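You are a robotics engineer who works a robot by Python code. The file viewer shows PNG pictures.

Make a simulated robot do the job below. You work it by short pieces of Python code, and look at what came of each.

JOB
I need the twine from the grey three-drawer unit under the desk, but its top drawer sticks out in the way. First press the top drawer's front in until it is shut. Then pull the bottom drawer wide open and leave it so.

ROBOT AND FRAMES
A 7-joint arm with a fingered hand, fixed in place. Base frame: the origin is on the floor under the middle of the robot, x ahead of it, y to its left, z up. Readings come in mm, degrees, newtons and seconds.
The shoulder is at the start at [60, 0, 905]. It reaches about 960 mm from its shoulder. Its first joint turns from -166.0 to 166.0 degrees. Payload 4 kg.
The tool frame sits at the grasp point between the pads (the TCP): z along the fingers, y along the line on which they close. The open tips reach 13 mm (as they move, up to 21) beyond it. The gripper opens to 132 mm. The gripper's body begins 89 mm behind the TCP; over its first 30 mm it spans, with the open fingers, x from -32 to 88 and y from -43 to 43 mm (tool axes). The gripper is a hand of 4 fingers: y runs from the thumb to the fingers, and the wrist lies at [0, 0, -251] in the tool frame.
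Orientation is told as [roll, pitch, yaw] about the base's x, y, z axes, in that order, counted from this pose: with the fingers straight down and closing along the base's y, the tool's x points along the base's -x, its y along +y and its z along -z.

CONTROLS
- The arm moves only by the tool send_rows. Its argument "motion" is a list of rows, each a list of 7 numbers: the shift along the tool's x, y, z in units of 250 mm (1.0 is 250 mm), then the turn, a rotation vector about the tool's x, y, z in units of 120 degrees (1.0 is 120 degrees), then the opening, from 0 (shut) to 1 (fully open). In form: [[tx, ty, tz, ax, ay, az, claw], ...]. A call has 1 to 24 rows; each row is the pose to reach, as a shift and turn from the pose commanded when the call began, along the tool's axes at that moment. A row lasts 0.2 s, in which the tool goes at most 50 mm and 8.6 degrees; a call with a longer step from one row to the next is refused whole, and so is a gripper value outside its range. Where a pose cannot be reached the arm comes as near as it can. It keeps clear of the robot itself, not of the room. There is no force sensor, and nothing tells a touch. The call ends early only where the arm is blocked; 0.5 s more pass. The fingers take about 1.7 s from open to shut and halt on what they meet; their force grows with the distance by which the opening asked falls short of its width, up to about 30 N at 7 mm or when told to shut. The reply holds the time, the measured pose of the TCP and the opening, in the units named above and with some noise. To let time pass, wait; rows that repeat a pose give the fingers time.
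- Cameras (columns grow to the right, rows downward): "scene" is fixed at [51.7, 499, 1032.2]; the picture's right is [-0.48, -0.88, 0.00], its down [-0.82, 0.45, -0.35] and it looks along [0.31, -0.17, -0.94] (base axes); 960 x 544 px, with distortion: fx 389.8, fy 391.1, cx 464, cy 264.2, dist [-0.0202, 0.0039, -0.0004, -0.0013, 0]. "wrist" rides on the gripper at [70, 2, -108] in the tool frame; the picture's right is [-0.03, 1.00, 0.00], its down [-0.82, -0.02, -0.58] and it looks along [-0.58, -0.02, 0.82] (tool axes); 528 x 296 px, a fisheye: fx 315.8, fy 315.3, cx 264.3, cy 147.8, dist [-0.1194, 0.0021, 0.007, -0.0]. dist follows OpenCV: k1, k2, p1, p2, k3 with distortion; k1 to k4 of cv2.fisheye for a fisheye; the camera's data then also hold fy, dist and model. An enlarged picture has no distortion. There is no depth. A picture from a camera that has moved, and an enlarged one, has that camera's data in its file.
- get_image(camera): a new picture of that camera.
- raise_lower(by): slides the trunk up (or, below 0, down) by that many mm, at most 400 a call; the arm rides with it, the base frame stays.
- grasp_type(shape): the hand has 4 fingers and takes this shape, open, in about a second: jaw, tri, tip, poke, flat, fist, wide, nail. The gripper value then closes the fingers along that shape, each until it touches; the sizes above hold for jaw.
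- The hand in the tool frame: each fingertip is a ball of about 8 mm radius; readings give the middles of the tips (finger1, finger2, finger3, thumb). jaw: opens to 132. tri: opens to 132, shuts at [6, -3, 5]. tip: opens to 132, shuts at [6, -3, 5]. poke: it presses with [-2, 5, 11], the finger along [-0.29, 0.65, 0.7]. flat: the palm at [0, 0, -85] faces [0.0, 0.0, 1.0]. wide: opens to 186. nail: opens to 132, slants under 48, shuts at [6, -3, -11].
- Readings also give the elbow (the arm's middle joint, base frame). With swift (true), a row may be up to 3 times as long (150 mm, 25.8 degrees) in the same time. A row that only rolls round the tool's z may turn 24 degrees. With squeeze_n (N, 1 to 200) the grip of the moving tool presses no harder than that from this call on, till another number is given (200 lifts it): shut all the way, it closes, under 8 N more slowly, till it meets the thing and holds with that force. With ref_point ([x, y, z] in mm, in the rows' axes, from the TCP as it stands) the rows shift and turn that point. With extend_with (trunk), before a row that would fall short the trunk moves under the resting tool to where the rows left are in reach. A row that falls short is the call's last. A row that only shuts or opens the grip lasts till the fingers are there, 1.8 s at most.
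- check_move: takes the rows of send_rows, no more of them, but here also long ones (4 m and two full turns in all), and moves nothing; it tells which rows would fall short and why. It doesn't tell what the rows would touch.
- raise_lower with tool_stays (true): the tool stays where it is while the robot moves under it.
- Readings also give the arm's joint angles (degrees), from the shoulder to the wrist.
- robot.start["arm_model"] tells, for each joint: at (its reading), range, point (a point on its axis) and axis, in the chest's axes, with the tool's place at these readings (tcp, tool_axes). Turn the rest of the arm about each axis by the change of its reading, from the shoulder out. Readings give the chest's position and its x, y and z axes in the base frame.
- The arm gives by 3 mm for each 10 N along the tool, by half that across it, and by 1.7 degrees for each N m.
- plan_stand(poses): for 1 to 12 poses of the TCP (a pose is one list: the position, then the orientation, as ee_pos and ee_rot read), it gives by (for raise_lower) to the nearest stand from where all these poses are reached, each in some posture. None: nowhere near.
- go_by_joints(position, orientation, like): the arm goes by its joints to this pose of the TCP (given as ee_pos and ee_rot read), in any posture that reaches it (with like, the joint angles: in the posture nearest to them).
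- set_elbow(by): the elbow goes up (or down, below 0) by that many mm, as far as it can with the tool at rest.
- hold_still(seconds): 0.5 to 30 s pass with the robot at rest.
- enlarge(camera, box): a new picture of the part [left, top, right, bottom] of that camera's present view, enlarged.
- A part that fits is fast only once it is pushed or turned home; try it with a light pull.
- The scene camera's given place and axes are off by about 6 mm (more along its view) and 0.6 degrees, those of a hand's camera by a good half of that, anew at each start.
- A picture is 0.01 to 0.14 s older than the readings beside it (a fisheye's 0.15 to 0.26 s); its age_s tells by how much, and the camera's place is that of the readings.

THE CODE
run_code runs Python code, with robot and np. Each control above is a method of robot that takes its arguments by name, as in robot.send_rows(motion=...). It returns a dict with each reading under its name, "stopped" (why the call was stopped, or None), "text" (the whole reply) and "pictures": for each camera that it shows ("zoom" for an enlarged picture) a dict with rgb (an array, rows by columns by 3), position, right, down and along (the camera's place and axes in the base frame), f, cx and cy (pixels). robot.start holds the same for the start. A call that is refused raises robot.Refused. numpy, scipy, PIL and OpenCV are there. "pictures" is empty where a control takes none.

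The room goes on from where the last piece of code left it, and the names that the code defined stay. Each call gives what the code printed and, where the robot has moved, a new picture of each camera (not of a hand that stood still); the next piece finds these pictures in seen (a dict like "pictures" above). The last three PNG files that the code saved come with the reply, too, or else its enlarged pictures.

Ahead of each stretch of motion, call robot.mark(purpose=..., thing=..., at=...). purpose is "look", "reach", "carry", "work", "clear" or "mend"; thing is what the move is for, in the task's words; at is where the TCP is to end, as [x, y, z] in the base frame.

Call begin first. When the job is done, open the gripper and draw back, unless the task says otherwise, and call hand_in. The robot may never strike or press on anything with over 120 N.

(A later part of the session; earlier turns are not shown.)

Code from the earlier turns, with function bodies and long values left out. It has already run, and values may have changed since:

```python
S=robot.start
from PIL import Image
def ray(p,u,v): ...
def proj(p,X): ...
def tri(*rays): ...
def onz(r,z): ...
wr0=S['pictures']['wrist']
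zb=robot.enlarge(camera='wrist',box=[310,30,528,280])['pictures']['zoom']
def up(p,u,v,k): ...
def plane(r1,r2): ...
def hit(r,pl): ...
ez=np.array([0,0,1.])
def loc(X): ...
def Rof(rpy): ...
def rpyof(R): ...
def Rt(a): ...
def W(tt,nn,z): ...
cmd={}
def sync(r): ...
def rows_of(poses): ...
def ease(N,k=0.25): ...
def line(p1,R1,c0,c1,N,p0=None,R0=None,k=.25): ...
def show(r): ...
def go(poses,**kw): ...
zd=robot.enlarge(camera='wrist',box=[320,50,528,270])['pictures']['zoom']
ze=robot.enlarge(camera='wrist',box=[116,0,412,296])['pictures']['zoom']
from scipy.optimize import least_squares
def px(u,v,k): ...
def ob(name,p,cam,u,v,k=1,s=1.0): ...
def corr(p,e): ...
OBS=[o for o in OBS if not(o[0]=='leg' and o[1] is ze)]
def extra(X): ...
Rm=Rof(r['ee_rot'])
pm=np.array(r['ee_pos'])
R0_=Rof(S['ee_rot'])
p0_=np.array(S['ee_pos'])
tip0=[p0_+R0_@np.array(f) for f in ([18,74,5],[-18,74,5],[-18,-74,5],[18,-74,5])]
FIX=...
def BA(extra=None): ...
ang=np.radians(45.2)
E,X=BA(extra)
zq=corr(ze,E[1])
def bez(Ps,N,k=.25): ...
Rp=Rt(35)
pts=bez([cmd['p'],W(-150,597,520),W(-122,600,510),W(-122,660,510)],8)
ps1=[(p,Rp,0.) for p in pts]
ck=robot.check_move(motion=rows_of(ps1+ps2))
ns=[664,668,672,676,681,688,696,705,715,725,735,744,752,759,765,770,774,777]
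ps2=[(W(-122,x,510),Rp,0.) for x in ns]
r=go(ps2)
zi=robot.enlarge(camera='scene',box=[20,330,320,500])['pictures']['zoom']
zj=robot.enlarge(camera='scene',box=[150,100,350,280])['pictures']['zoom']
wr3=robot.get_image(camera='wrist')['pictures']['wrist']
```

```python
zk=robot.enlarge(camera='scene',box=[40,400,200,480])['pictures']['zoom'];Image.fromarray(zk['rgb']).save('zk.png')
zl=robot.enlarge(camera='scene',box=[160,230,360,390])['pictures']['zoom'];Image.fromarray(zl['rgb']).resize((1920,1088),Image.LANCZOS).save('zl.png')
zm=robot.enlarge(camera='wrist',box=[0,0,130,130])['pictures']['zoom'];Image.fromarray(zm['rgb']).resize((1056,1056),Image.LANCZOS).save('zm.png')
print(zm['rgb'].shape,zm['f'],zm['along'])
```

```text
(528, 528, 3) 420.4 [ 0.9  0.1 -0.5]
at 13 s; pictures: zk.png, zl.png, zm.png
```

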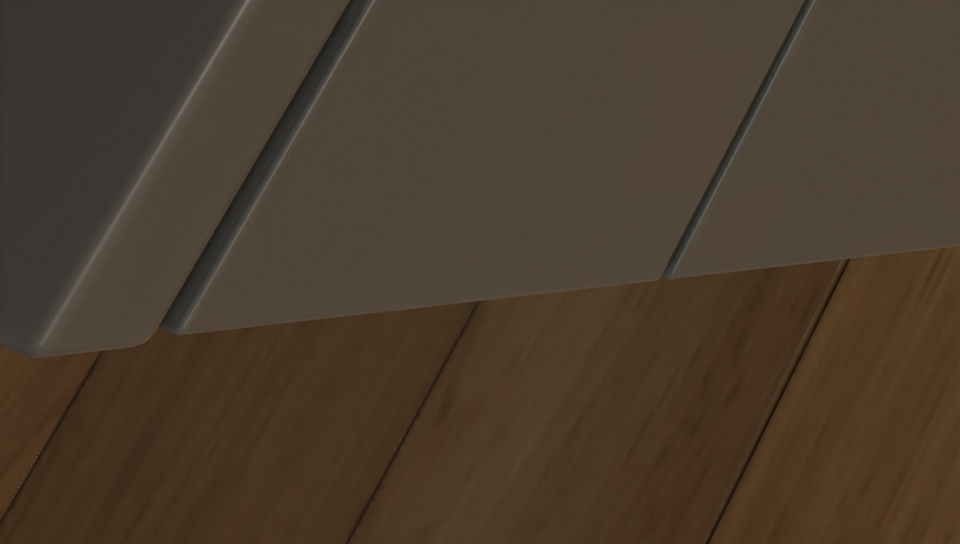

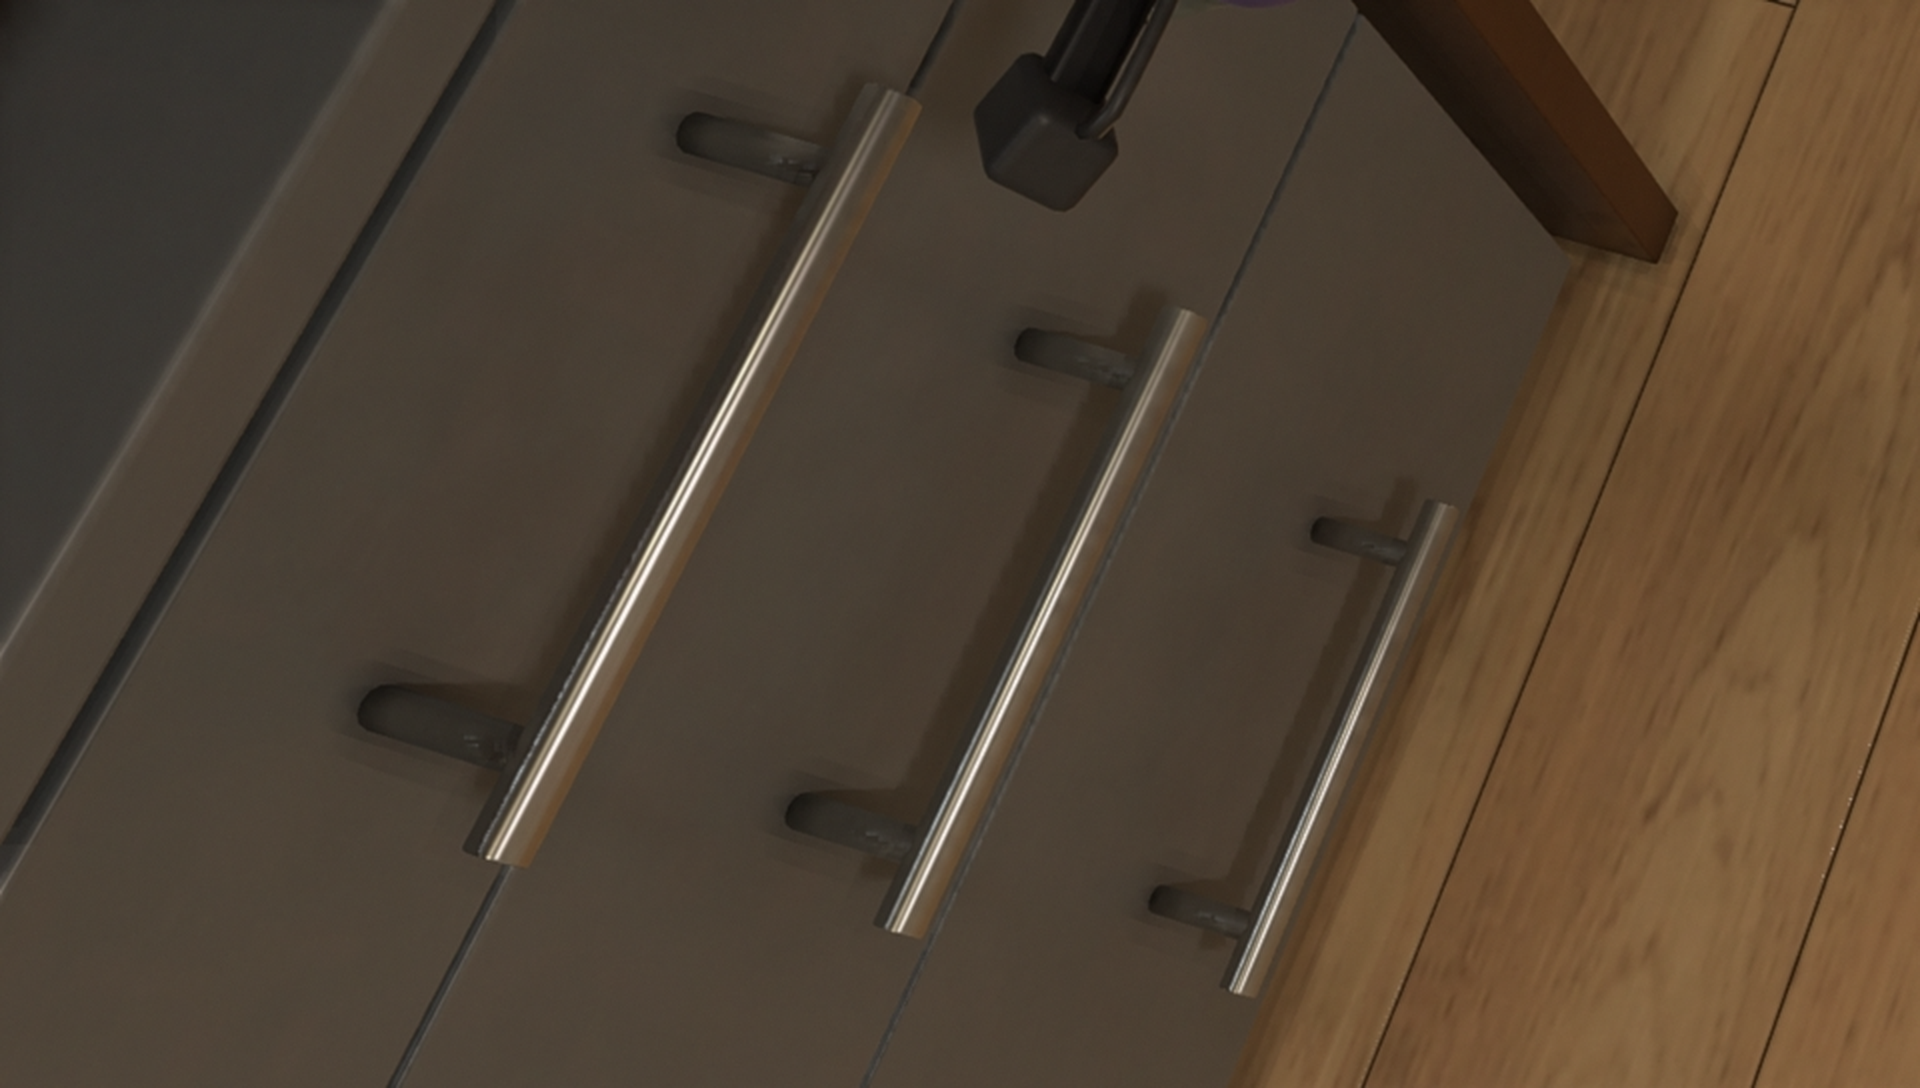

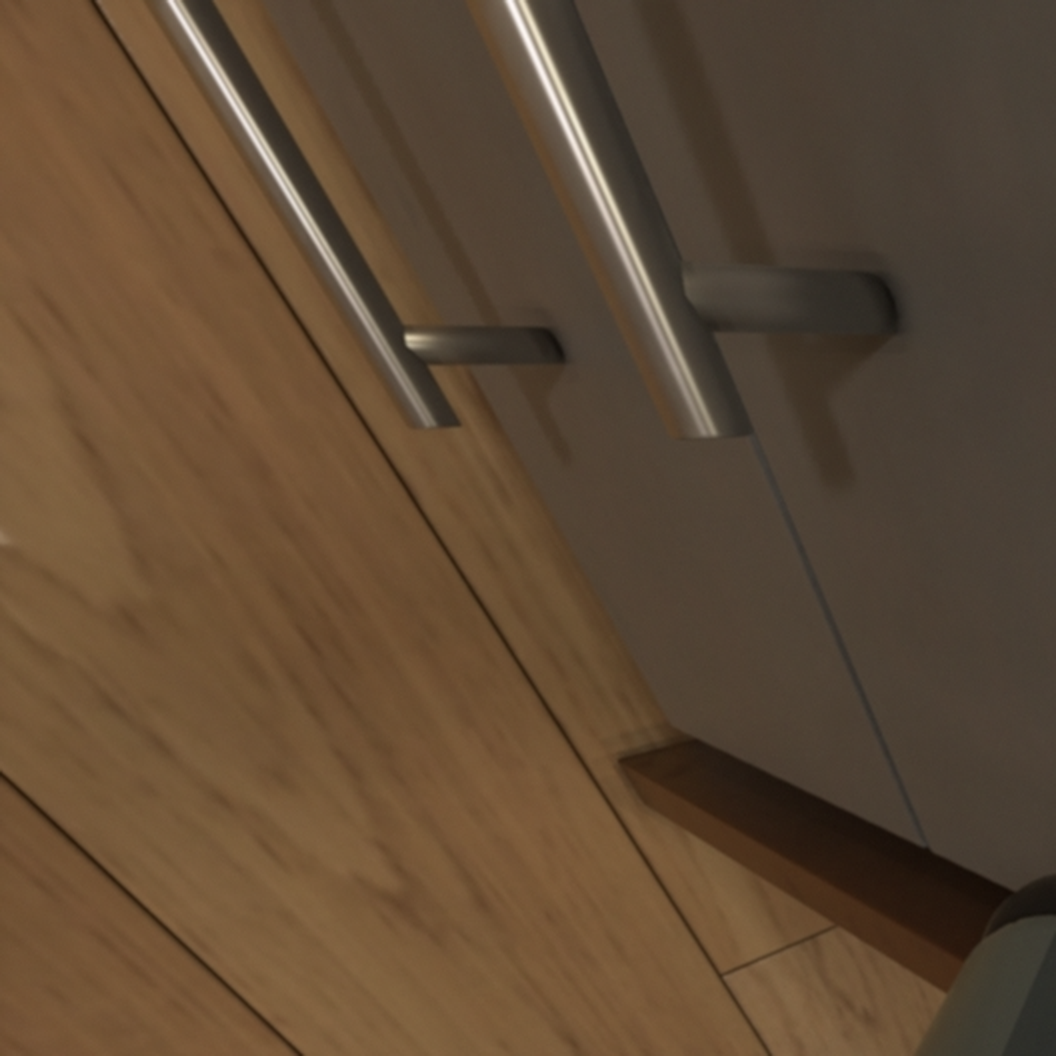

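```python
ob('bh_far',zm,1,437,425,2);ob('bh_far_post',zm,1,553,344,2)
ob('mh_far',zm,1,712,434,2);ob('mh_far',zl,0,1188,314,2)
ob('mh_near',zl,0,898,929,2);ob('mh_near',zd,1,918,792,3)
ob('seam_near',zi,0,662,326)
ob('leg2',zl,0,1656,263,2);ob('leg2',zm,1,619,762,2);ob('leg2',ze,1,96,630,3)
def extra2(X):
    return np.r_[extra(X),X['leg2'][2]/2,X['mh_far'][2]-X['mh_near'][2],(X['mh_far']-X['bh_far'])[:2]]
E,X=BA(extra2)
zq=corr(zl,E[0])
print('bh_near',loc(onz(up(zq,1239,990,2),X['bh_far'][2])))
print('bar dia',np.linalg.norm(onz(up(zq,1221,985,2),X['bh_far'][2])-onz(up(zq,1257,996,2),X['bh_far'][2])))
# robot base outline
sq=corr(seen['scene'],E[0])
for z in (60,150,250):
    print(z,[onz(ray(sq,u,v),z)[:2] for u,v in ((560,343),(598,397),(578,315),(600,286),(640,420),(618,245))])
```

```text
cost 20.569668269911073
[[5.02, 0.1, 0.54, -0.1, -0.2, 0.44], [2.35, 6.05, -6.16, 0.44, -0.26, -0.17]]
bf_near_bot [-473.8  791.    32.2] [2.2, 2.7, 4.5]
bh_far [-184.2  751.3  151. ] [0.7, 2.1, 2.3, 7.2, 1.3]
bh_far_post [-204.3  788.8  151.1] [2.4, 2.9, 2.8, 1.5]
cab_top_near [-473.9  784.9  602.1] [0.1, 0.1]
leg [-17.3 772.1   0.2] [2.7, 2.4, 0.6]
leg2 [-40.1 768.9   0.2] [0.4, 1.4, 2.0]
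mh_far [-184.   751.3  365.5] [0.5, 3.3]
mh_near [-351.7  750.7  365.6] [1.1, 0.6]
seam_near [-474.1  790.7  276.1] [2.7, 1.9, 1.2]
tf_far_bot [-63.5 686.5 461.1] [1.7, 0.3, 0.4]
tf_far_top [-63.6 686.7 574.3] [4.0, 1.4, 1.9]
tf_near_bot [-474.8  688.   461. ] [0.6, 1.3]
tf_near_top [-475.   688.   574.3] [0.7, 1.1]
th_far [-184.8  648.   516.7] [4.0, 2.6, 2.8]
th_near [-351.5  649.3  517.1] [0.5, 4.4, 0.9]
[[3.3, 10.2], [5.0, 0.8], [0.3, 7.4], [-1.3, 14.4], [-1.6, -5.0], [5.7, -10.7]]
normal 45.0077816238597
bh_near [-350.5  753.2  151. ]
bar dia 12.636758846347329
60 [array([ 69. , 218.5]), array([-80.8, 210.1]), array([105.5, 139.3]), array([140.8,  45.2]), array([-170.5,  154.1]), array([211.4, -65.8])]
150 [array([ 67.2, 244. ]), array([-68.8, 236.5]), array([100.3, 172.2]), array([132.4,  86.9]), array([-150.2,  185.6]), array([196.4, -13.9])]
250 [array([ 65.2, 272.5]), array([-55.4, 265.7]), array([ 94.5, 208.8]), array([122.9, 133.1]), array([-127.5,  220.7]), array([179.7,  43.8])]
at 13 s; pictures: none, as the robot has not moved
```

```python
zq=corr(zb,E[1])
print('wall foot',loc(onz(up(zq,1290,500,3),0)),loc(onz(up(zq,1583,345,3),0)))
ang=np.radians(45.0);n=np.array([np.cos(ang),np.sin(ang),0]);t=np.array([np.sin(ang),-np.cos(ang),0])
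BH=X['bh_far']-83.5*t;print('BH',loc(BH),'cmd',loc(cmd['p']))
Rg=Rt(35)
tb,nb,zb_=loc(BH)
pre=BH-70*Rg[:,2]+np.array([0,0,2.])
c0=loc(cmd['p'])
pts=bez([cmd['p'],W(c0[0],655,510),W(-190,670,480),pre+140*ez],12)
cl=[0,0,.03,.08,.13,.18,.23,.27,.27,.27,.27,.27]
ps=[(p,Rg,c) for p,c in zip(pts,cl)]
print(np.array([loc(p) for p in pts]))
ck=robot.check_move(motion=rows_of(ps));print(ck['text'])
# the grasp and pull, as they will be after the trunk has sunk 140 mm
g=BH+6*Rg[:,2]+140*ez
tst=[ps[3],ps[7],ps[-1],(g,Rg,.27)]+[(g-n*d,Rg,0) for d in range(40,441,40)]
print(robot.check_move(motion=rows_of(tst))['text'])
```

```text
wall foot [-861.1 1434.3    0. ] [-1047.9  1439.4     0. ]
BH [-270.4  750.6  151. ] cmd [-124.7  776.6  510. ]
[[-124.9  767.   509.9]
 [-126.2  747.4  509.2]
 [-132.3  718.6  505.6]
 [-146.2  694.   495.6]
 [-166.3  681.   477.7]
 [-187.   677.4  455.9]
 [-206.2  678.3  432.6]
 [-224.   681.3  408.4]
 [-240.7  685.1  383.4]
 [-256.1  689.2  358.3]
 [-265.8  691.9  341.4]
 [-270.4  693.3  333.1]]
every row is in reach
fingertips at the last pose, as now bent (base frame): [[292.0, 697.0, 334.0], [317.0, 671.0, 334.0], [313.0, 668.0, 327.0], [288.0, 694.0, 328.0]]
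every row is in reach
fingertips at the last pose, as now bent (base frame): [[24.0, 431.0, 289.0], [49.0, 405.0, 289.0], [46.0, 401.0, 282.0], [21.0, 427.0, 283.0]]
at 13 s; pictures: scene, wrist
```

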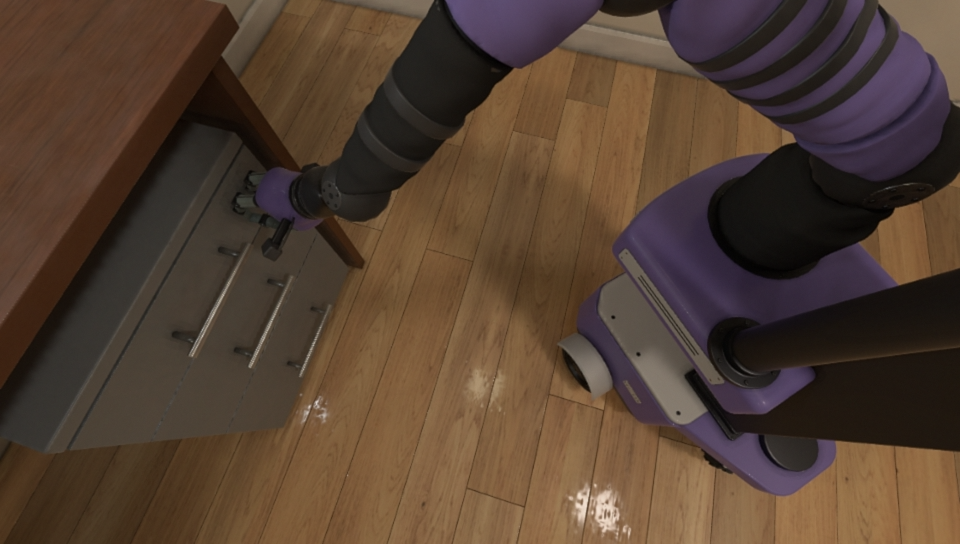

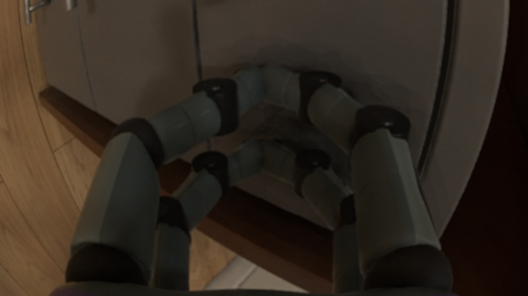

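```python
robot.mark(purpose='reach',thing="bottom drawer's handle",at=[float(x) for x in pre])
r=go(ps)
if not r['stopped']:
    z_before=r['chest position'][2]
    r=robot.raise_lower(by=-140);show(r);cmd['p']=cmd['p']-140*ez
    print(z_before,r['chest position'],'err',loc(np.array(r['ee_pos'])-cmd['p']),r['fingertips'])
    zn=robot.enlarge(camera='wrist',box=[116,0,412,296])['pictures']['zoom'];Image.fromarray(zn['rgb']).resize((1584,1584),Image.LANCZOS).save('zn.png')
    zo=robot.enlarge(camera='scene',box=[250,280,410,400])['pictures']['zoom'];Image.fromarray(zo['rgb']).save('zo.png')
    print((proj(corr(zn,E[1]),[X['bh_far'],X['bh_far_post'],BH])+.5)*3)
```

```text
stopped None t 16.3 loc [-270.1  691.4  332.2] rot [55.0, 0.1, -44.8] w 34.4 q [-68.8, 77.1, 17.4, 79.5, -132.4, 46.0, 143.7] elbow [180.8, 344.4, 752.1] trunk [-150.0, 440.0]
err [ 0.2 -1.9 -0.9]
stopped None t 18.6 loc [-268.2  691.2  191.9] rot [55.1, 0.0, -44.8] w 34.7 q [-69.0, 77.0, 17.0, 79.5, -132.3, 45.7, 144.0] elbow [181.5, 346.3, 612.5] trunk [-10.0, 580.0]
701.2 [0.7, 0.5, 562.7] err [ 2.1 -2.1 -1.2] [[18.0, 26.2, 6.4], [-17.2, 25.6, 6.3], [-17.6, -26.3, 5.0], [17.9, -25.7, 5.1]]
[[809.  868.2]
 [919.  685.8]
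 [799.1 418.8]]
at 19 s; pictures: scene, wrist, zn.png, zo.png
```

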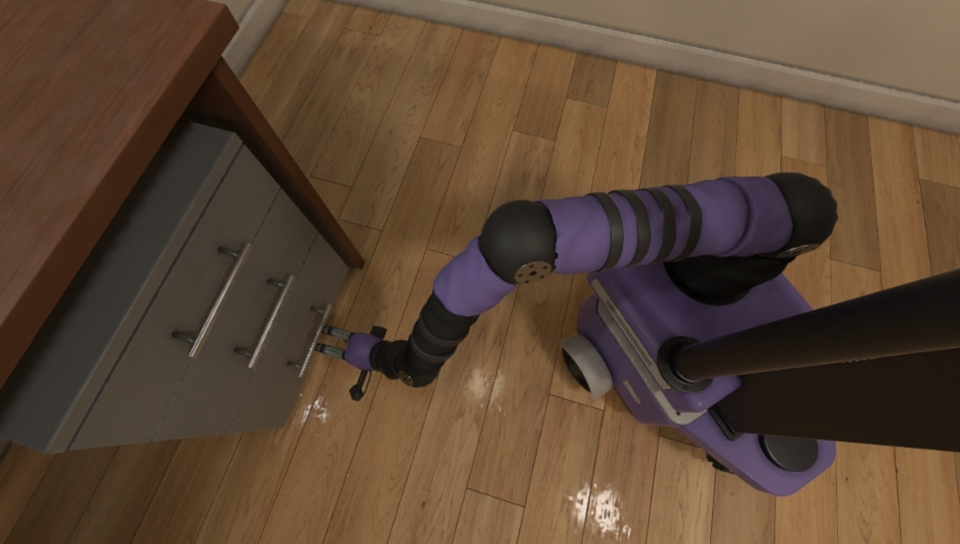

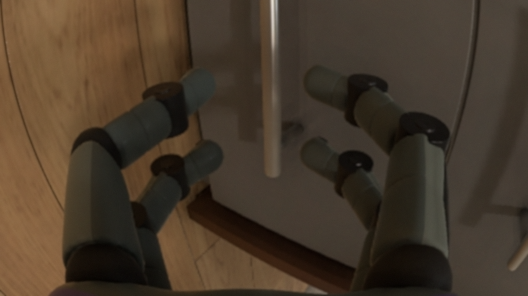

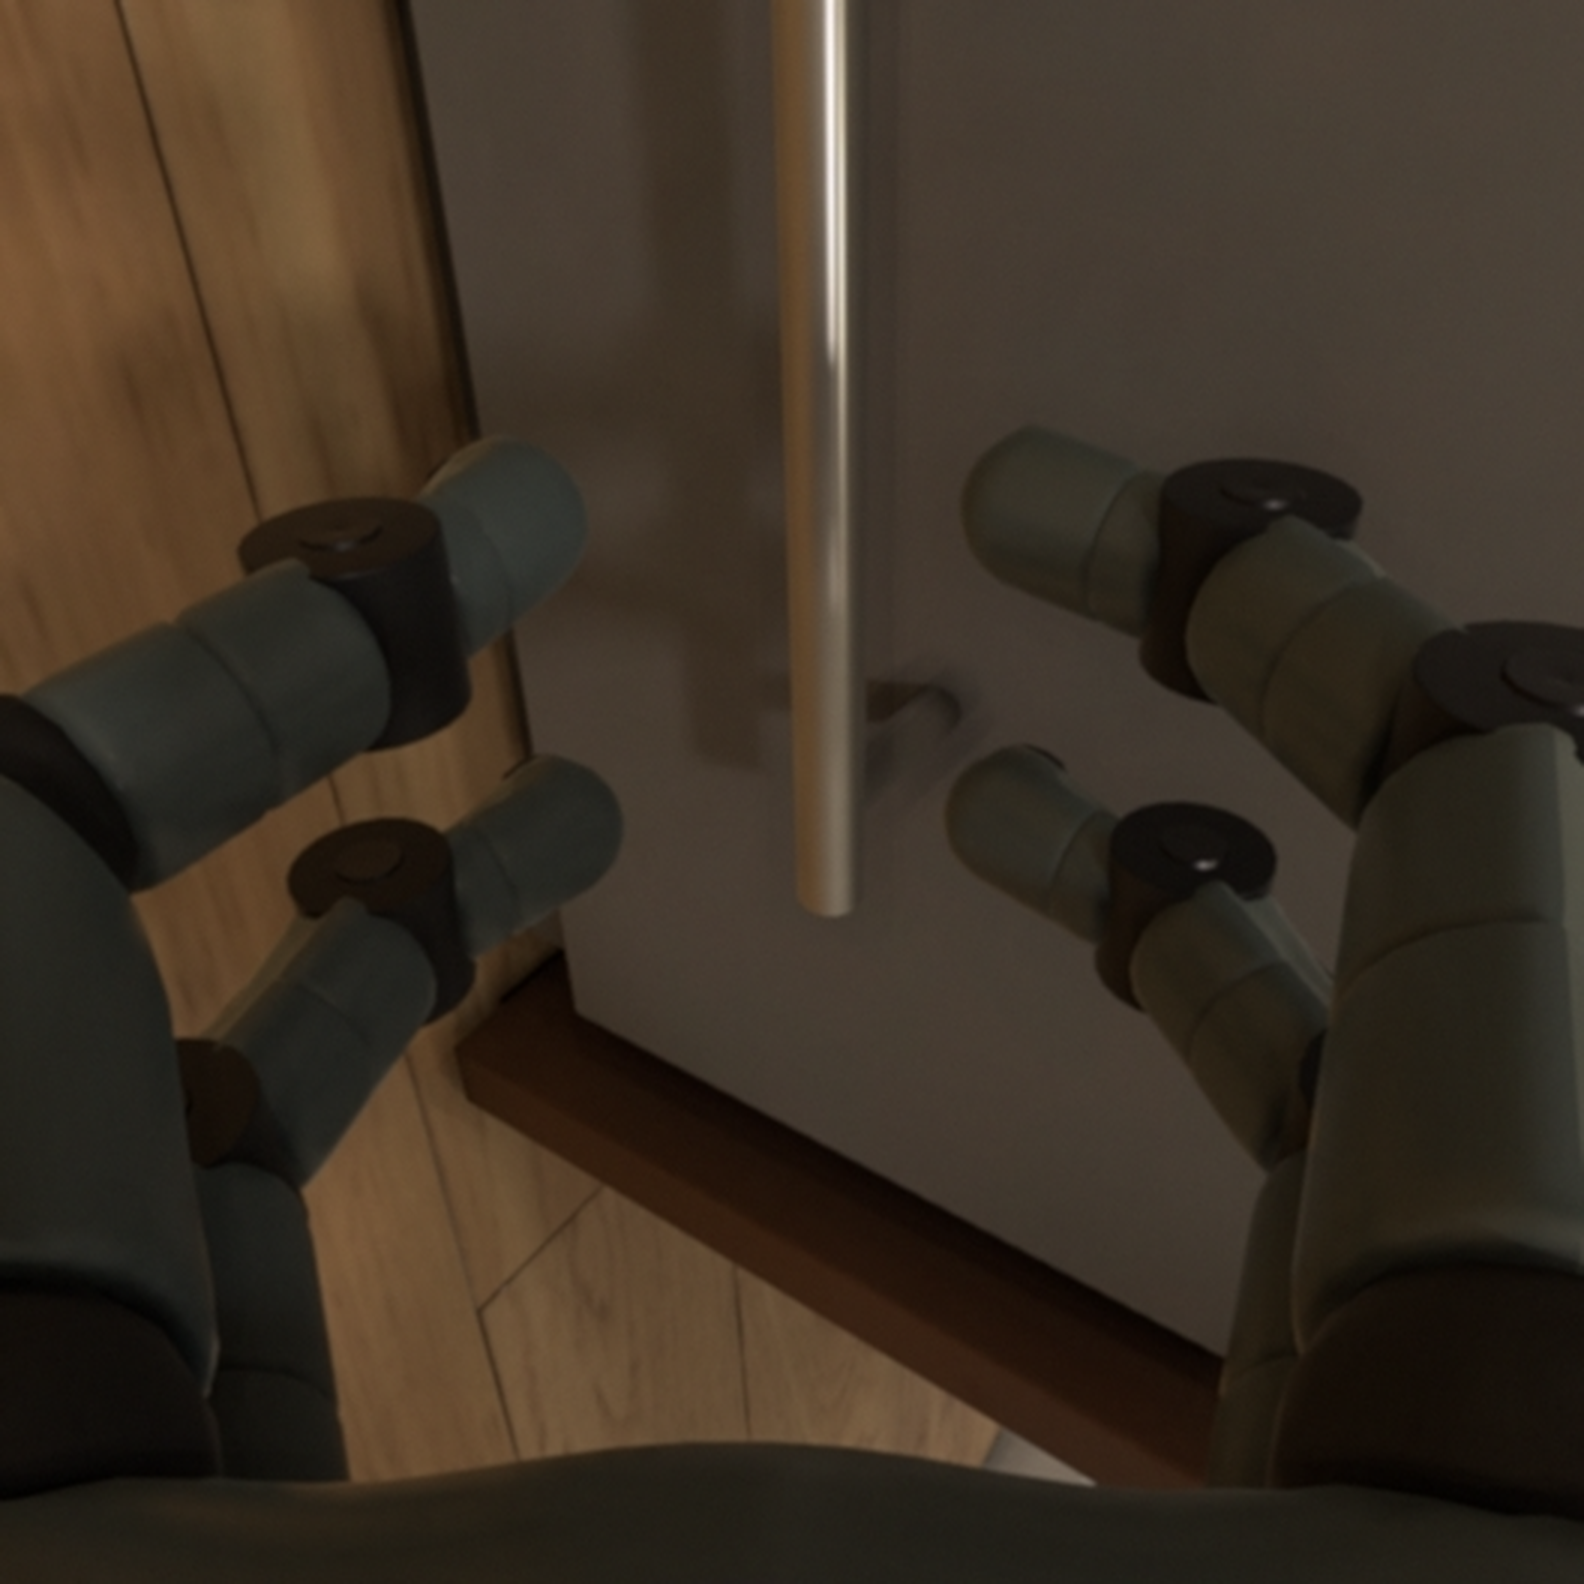

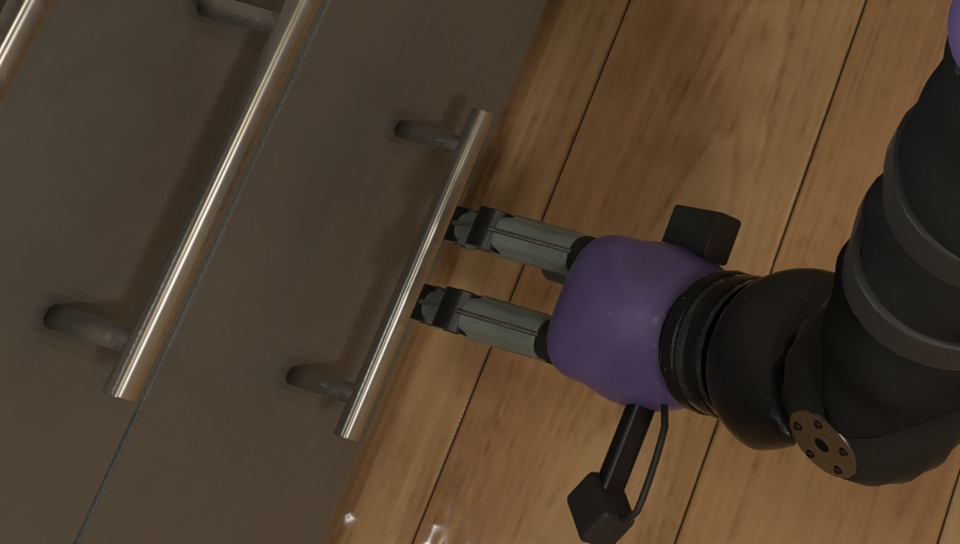

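```python
ob('bh_far',zn,1,827,902,3);ob('bh_far_post',zn,1,934,708,3);ob('leg2',zn,1,455,1048,3);ob('leg',zn,1,468,1098,3)
E,X=BA(extra2)
pm=np.array(r['ee_pos']);Rm=Rof(r['ee_rot'])
BH=X['bh_far']-83.5*t
print('BH',loc(BH),'in tool',Rm.T@(BH-pm))
zq=corr(zn,E[1])
# tool-frame check against the seen fingertips
for nm,u,v,x in (('up near',1035,505,18),('lo near',513,512,18),('up far',1008,812,-18),('lo far',560,820,-18)):
    o,d=up(zq,u,v,3);o=Rm.T@(o-pm);d=Rm.T@d;print(nm,o+d*(x-o[0])/d[0])
o,d=up(zq,824,420,3);o=Rm.T@(o-pm);d=Rm.T@d;print('bar',o+d*(70-o[2])/d[2])
print(proj(corr(zo,E[0]),[pm+Rm@np.array(f) for f in r['fingertips']]))
```

```text
cost 31.96437193573278
[[4.56, 0.4, 0.1, 0.02, -0.08, 0.27], [1.94, 5.8, -6.18, 0.35, -0.29, -0.35]]
bf_near_bot [-475.4  785.9   33.3] [2.1, 4.0, 5.5]
bh_far [-186.   748.4  155.8] [0.8, 1.4, 3.5, 10.2, 2.4, 11.9]
bh_far_post [-205.7  785.1  155.6] [2.5, 4.1, 1.9, 3.3, 3.0]
cab_top_near [-476.7  781.9  601.3] [0.2, 0.2]
leg [-17.6 768.3   2.1] [1.7, 5.1, 3.4, 3.2]
leg2 [-41.5 766.7   2.4] [0.4, 0.5, 2.7, 3.4]
mh_far [-186.3  749.2  367.3] [1.5, 3.9]
mh_near [-353.8  746.1  367.2] [1.7, 1.2]
seam_near [-475.7  785.6  277.2] [2.5, 1.8, 0.6]
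tf_far_bot [-65.4 686.2 460.7] [1.8, 0.7, 0.6]
tf_far_top [-65.6 686.4 574. ] [4.3, 2.0, 1.5]
tf_near_bot [-476.5  684.9  460.6] [0.9, 1.7]
tf_near_top [-477.   685.   573.9] [0.3, 1.8]
th_far [-186.4  647.3  516.2] [4.2, 3.1, 1.7]
th_near [-353.9  647.2  516.6] [0.6, 3.7, 0.4]
[[8.1, 12.3], [8.4, 2.5], [2.9, 6.2], [1.7, 13.0], [2.8, -4.7], [9.0, -10.6]]
normal 45.20305784594795
BH [-269.5  748.4  155.8] in tool [ 1.1  3.1 67.6]
up near [18.  23.   0.9]
lo near [ 18.  -26.8   1.5]
up far [-18.   22.9   1.1]
lo far [-18.  -26.7   0.6]
bar [ 2.3  3.4 70. ]
[[431.9 308.2]
 [463.  235.6]
 [550.2 267.8]
 [521.4 338.4]]
at 19 s; pictures: none, as the robot has not moved
```

```python
g=cmd['p']+Rg@np.array([0,4,75.])
robot.mark(purpose='reach',thing="bottom drawer's handle",at=[float(x) for x in g])
p0=cmd['p'].copy()
ps=[(p0+Rg@np.array([0,y,z]),Rg,.27) for y,z in ((1,9),(3,26),(4,45),(4,60),(4,70),(4,75))]+[(g,Rg,0.)]
r=go(ps);print(r['fingertips'])
zp=robot.enlarge(camera='wrist',box=[116,0,412,296])['pictures']['zoom'];Image.fromarray(zp['rgb']).resize((1056,1056),Image.LANCZOS).save('zp.png')
zo2=robot.enlarge(camera='scene',box=[250,280,410,400])['pictures']['zoom'];Image.fromarray(zo2['rgb']).save('zo2.png')
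```

```text
stopped None t 21.8 loc [-269.   758.3  152. ] rot [55.0, -0.2, -45.0] w 0.3 q [-68.8, 88.7, 15.6, 56.1, -125.7, 36.0, 131.8] elbow [183.8, 347.2, 534.1] trunk [-10.0, 580.0]
err [ 1.4  1.3 -1.4]
[[17.7, 1.7, 2.8], [-18.3, 3.1, 4.2], [-17.6, -2.3, 1.6], [17.6, -2.1, 1.5]]
at 22 s; pictures: scene, wrist, zp.png, zo2.png
```

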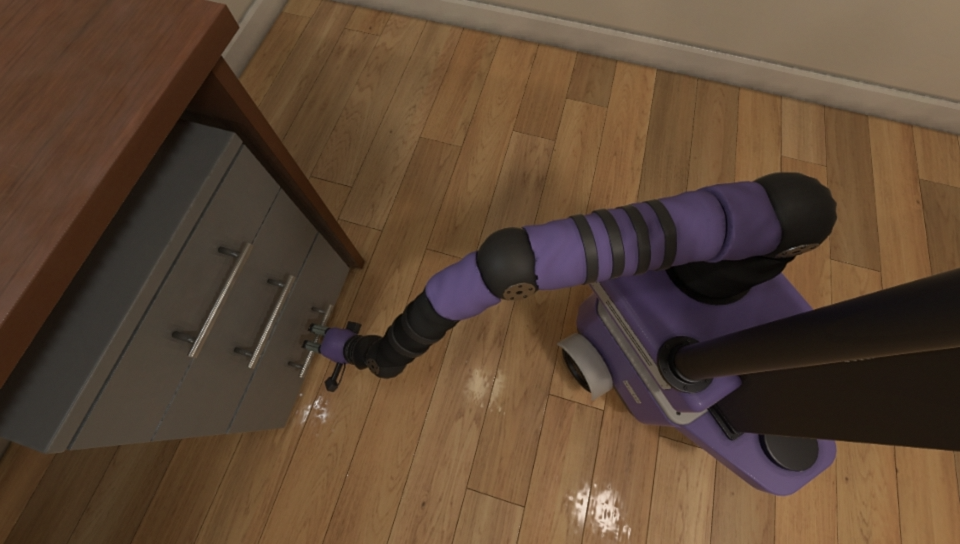

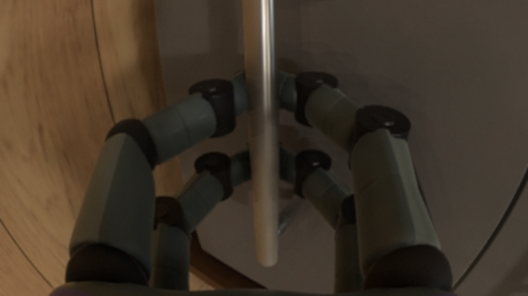

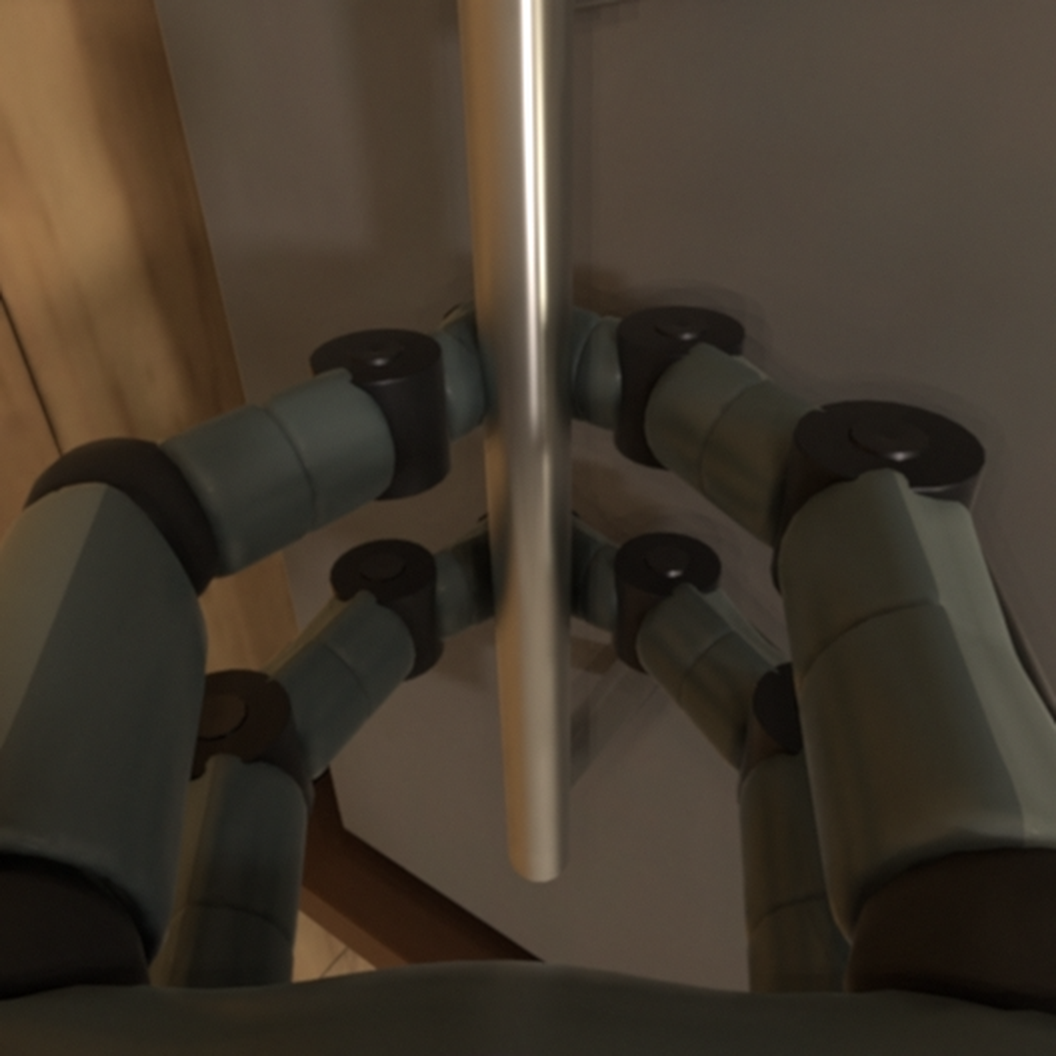

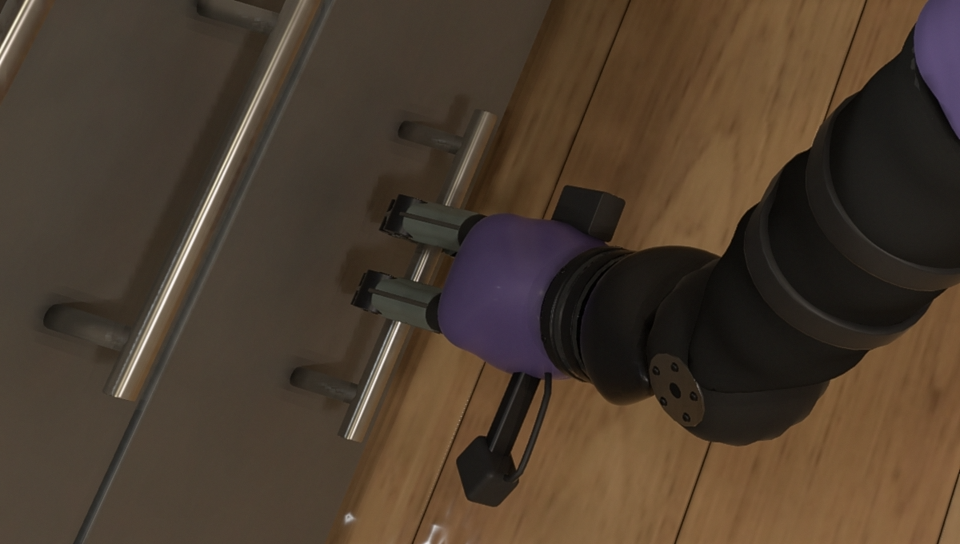

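```python
g0=cmd['p'].copy();m0=np.array(r['ee_pos'])
robot.mark(purpose='work',thing='bottom drawer',at=[float(x) for x in g0-200*n])
ps=line(g0-200*n,Rg,0,0,15,k=.3)
r=go(ps);print(r['fingertips'],'pulled',loc(np.array(r['ee_pos'])-m0))
zr=robot.enlarge(camera='scene',box=[190,220,470,460])['pictures']['zoom'];Image.fromarray(zr['rgb']).resize((1920,1088),Image.LANCZOS).save('zr.png')
```

```text
stopped None t 25.4 loc [-268.8  554.4  150.2] rot [54.9, -0.2, -44.8] w 0.0 q [-73.5, 78.7, 19.7, 98.7, -137.5, 64.2, 159.5] elbow [150.2, 356.8, 605.1] trunk [-10.0, 580.0]
err [ 1.5 -2.6 -3.2]
[[18.2, 3.8, 4.0], [-18.3, 3.1, 4.2], [-17.8, -1.1, 2.0], [17.5, -1.4, 1.6]] pulled [   0.1 -203.9   -1.8]
at 25 s; pictures: scene, wrist, zr.png
```

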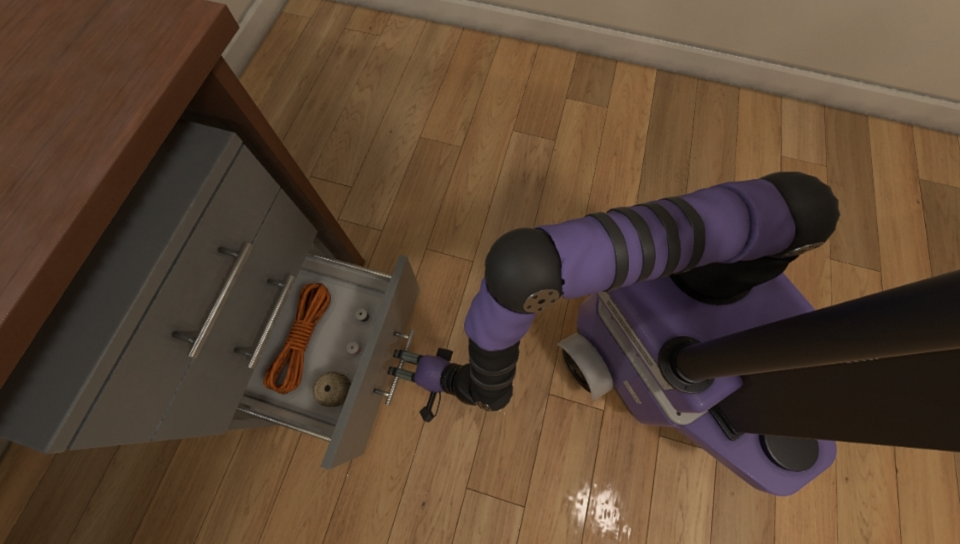

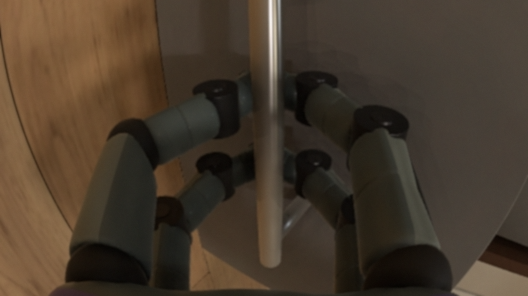

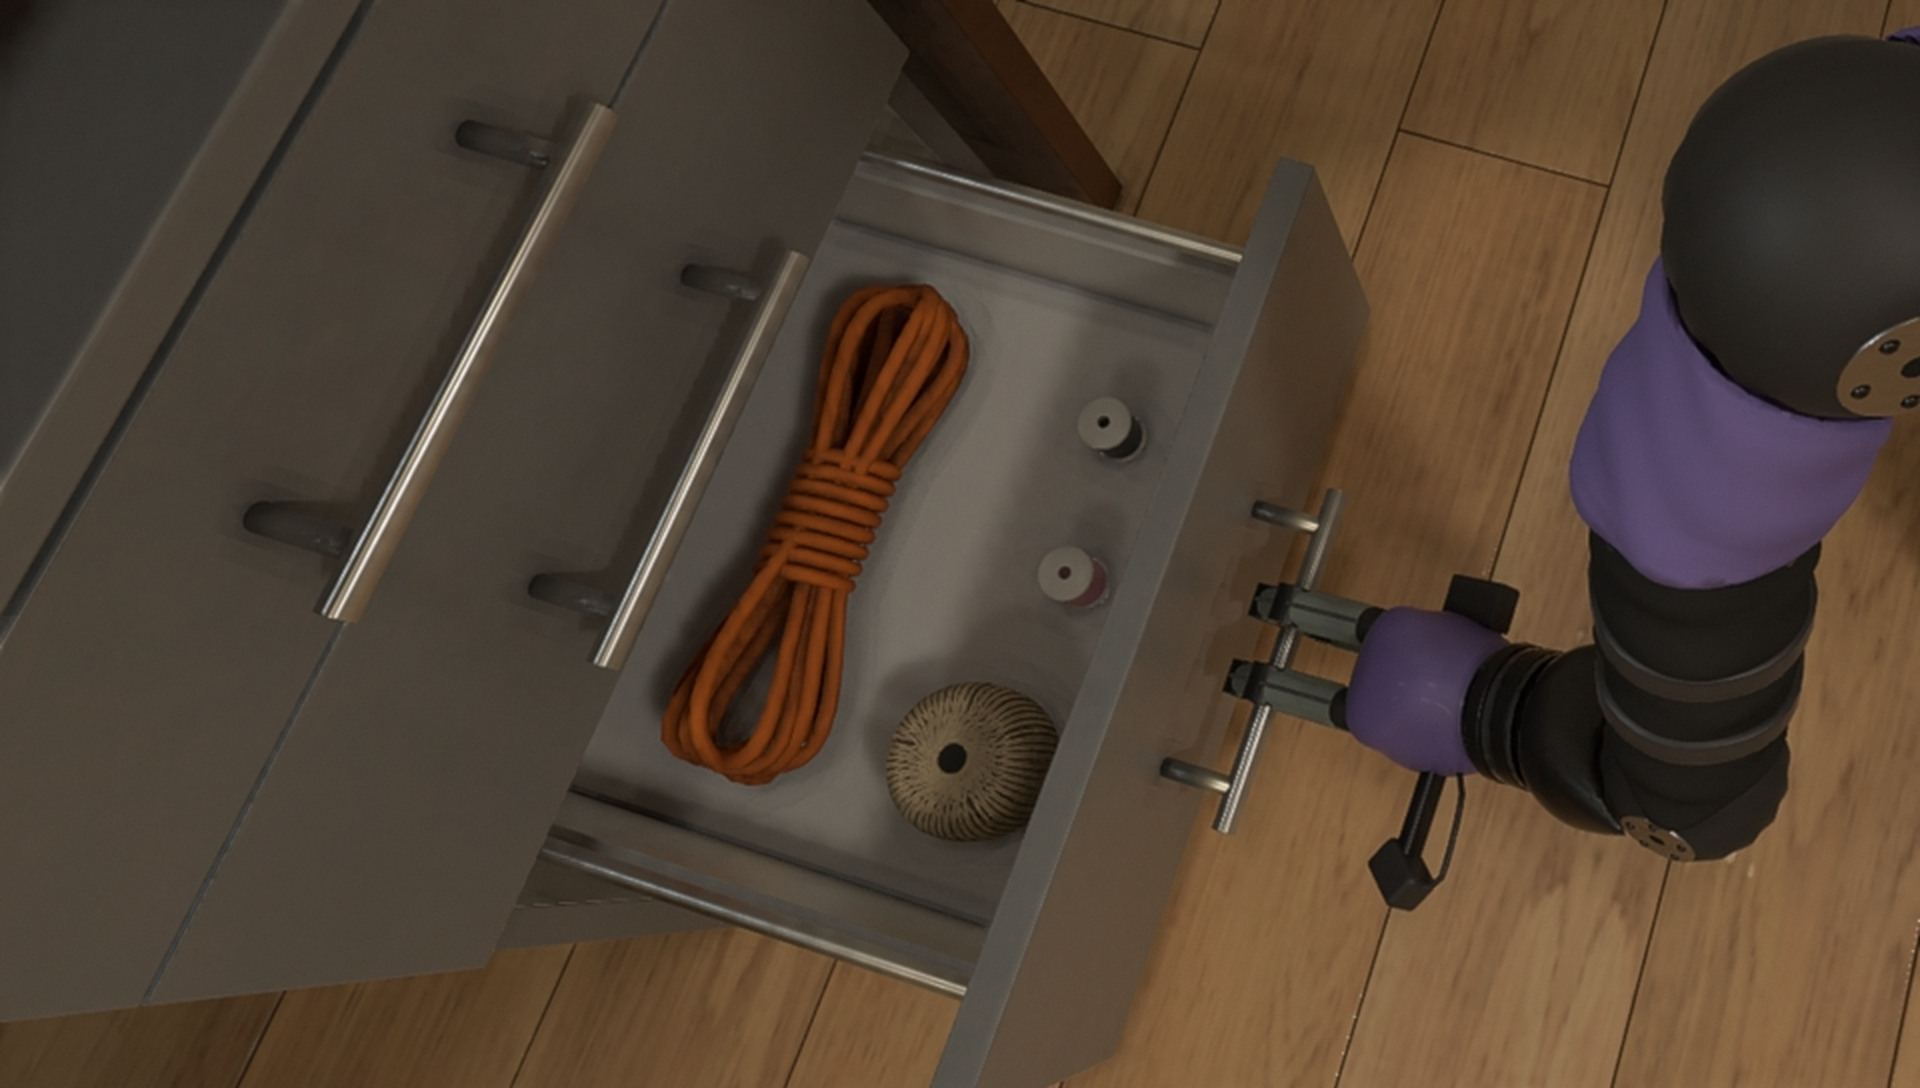

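```python
robot.mark(purpose='work',thing='bottom drawer',at=[float(x) for x in g0-340*n])
base=-2.6;hitstop=False
for i in range(7):
    p=cmd['p'].copy()
    r=go([(p-10*n,Rg,0.),(p-20*n,Rg,0.)])
    e=loc(np.array(r['ee_pos'])-cmd['p'])
    print('pulled',round(-loc(np.array(r['ee_pos'])-m0)[1],1),r['fingertips'])
    ft=np.array(r['fingertips'])
    if r['stopped'] or e[1]-base>2.0 or r['gripper_width']>3 or ft[:,2].mean()>5.5 or abs(e[0])>5 or abs(e[2])>7:
        hitstop=True;break
print(hitstop)
zs=robot.enlarge(camera='scene',box=[220,230,520,500])['pictures']['zoom'];Image.fromarray(zs['rgb']).resize((1920,1088),Image.LANCZOS).save('zs.png')
```

```text
stopped None t 26.2 loc [-268.2  536.9  149.7] rot [55.0, -0.3, -44.9] w 0.0 q [-74.3, 78.6, 20.4, 101.2, -137.4, 66.7, 161.1] elbow [146.3, 357.7, 605.4] trunk [-10.0, 580.0]
err [ 2.1 -0.1 -3.7]
pulled 221.4 [[18.2, 3.8, 4.0], [-18.3, 3.1, 4.2], [-17.8, -1.1, 2.0], [18.3, -1.8, 1.9]]
True
at 26 s; pictures: scene, wrist, zs.png
```

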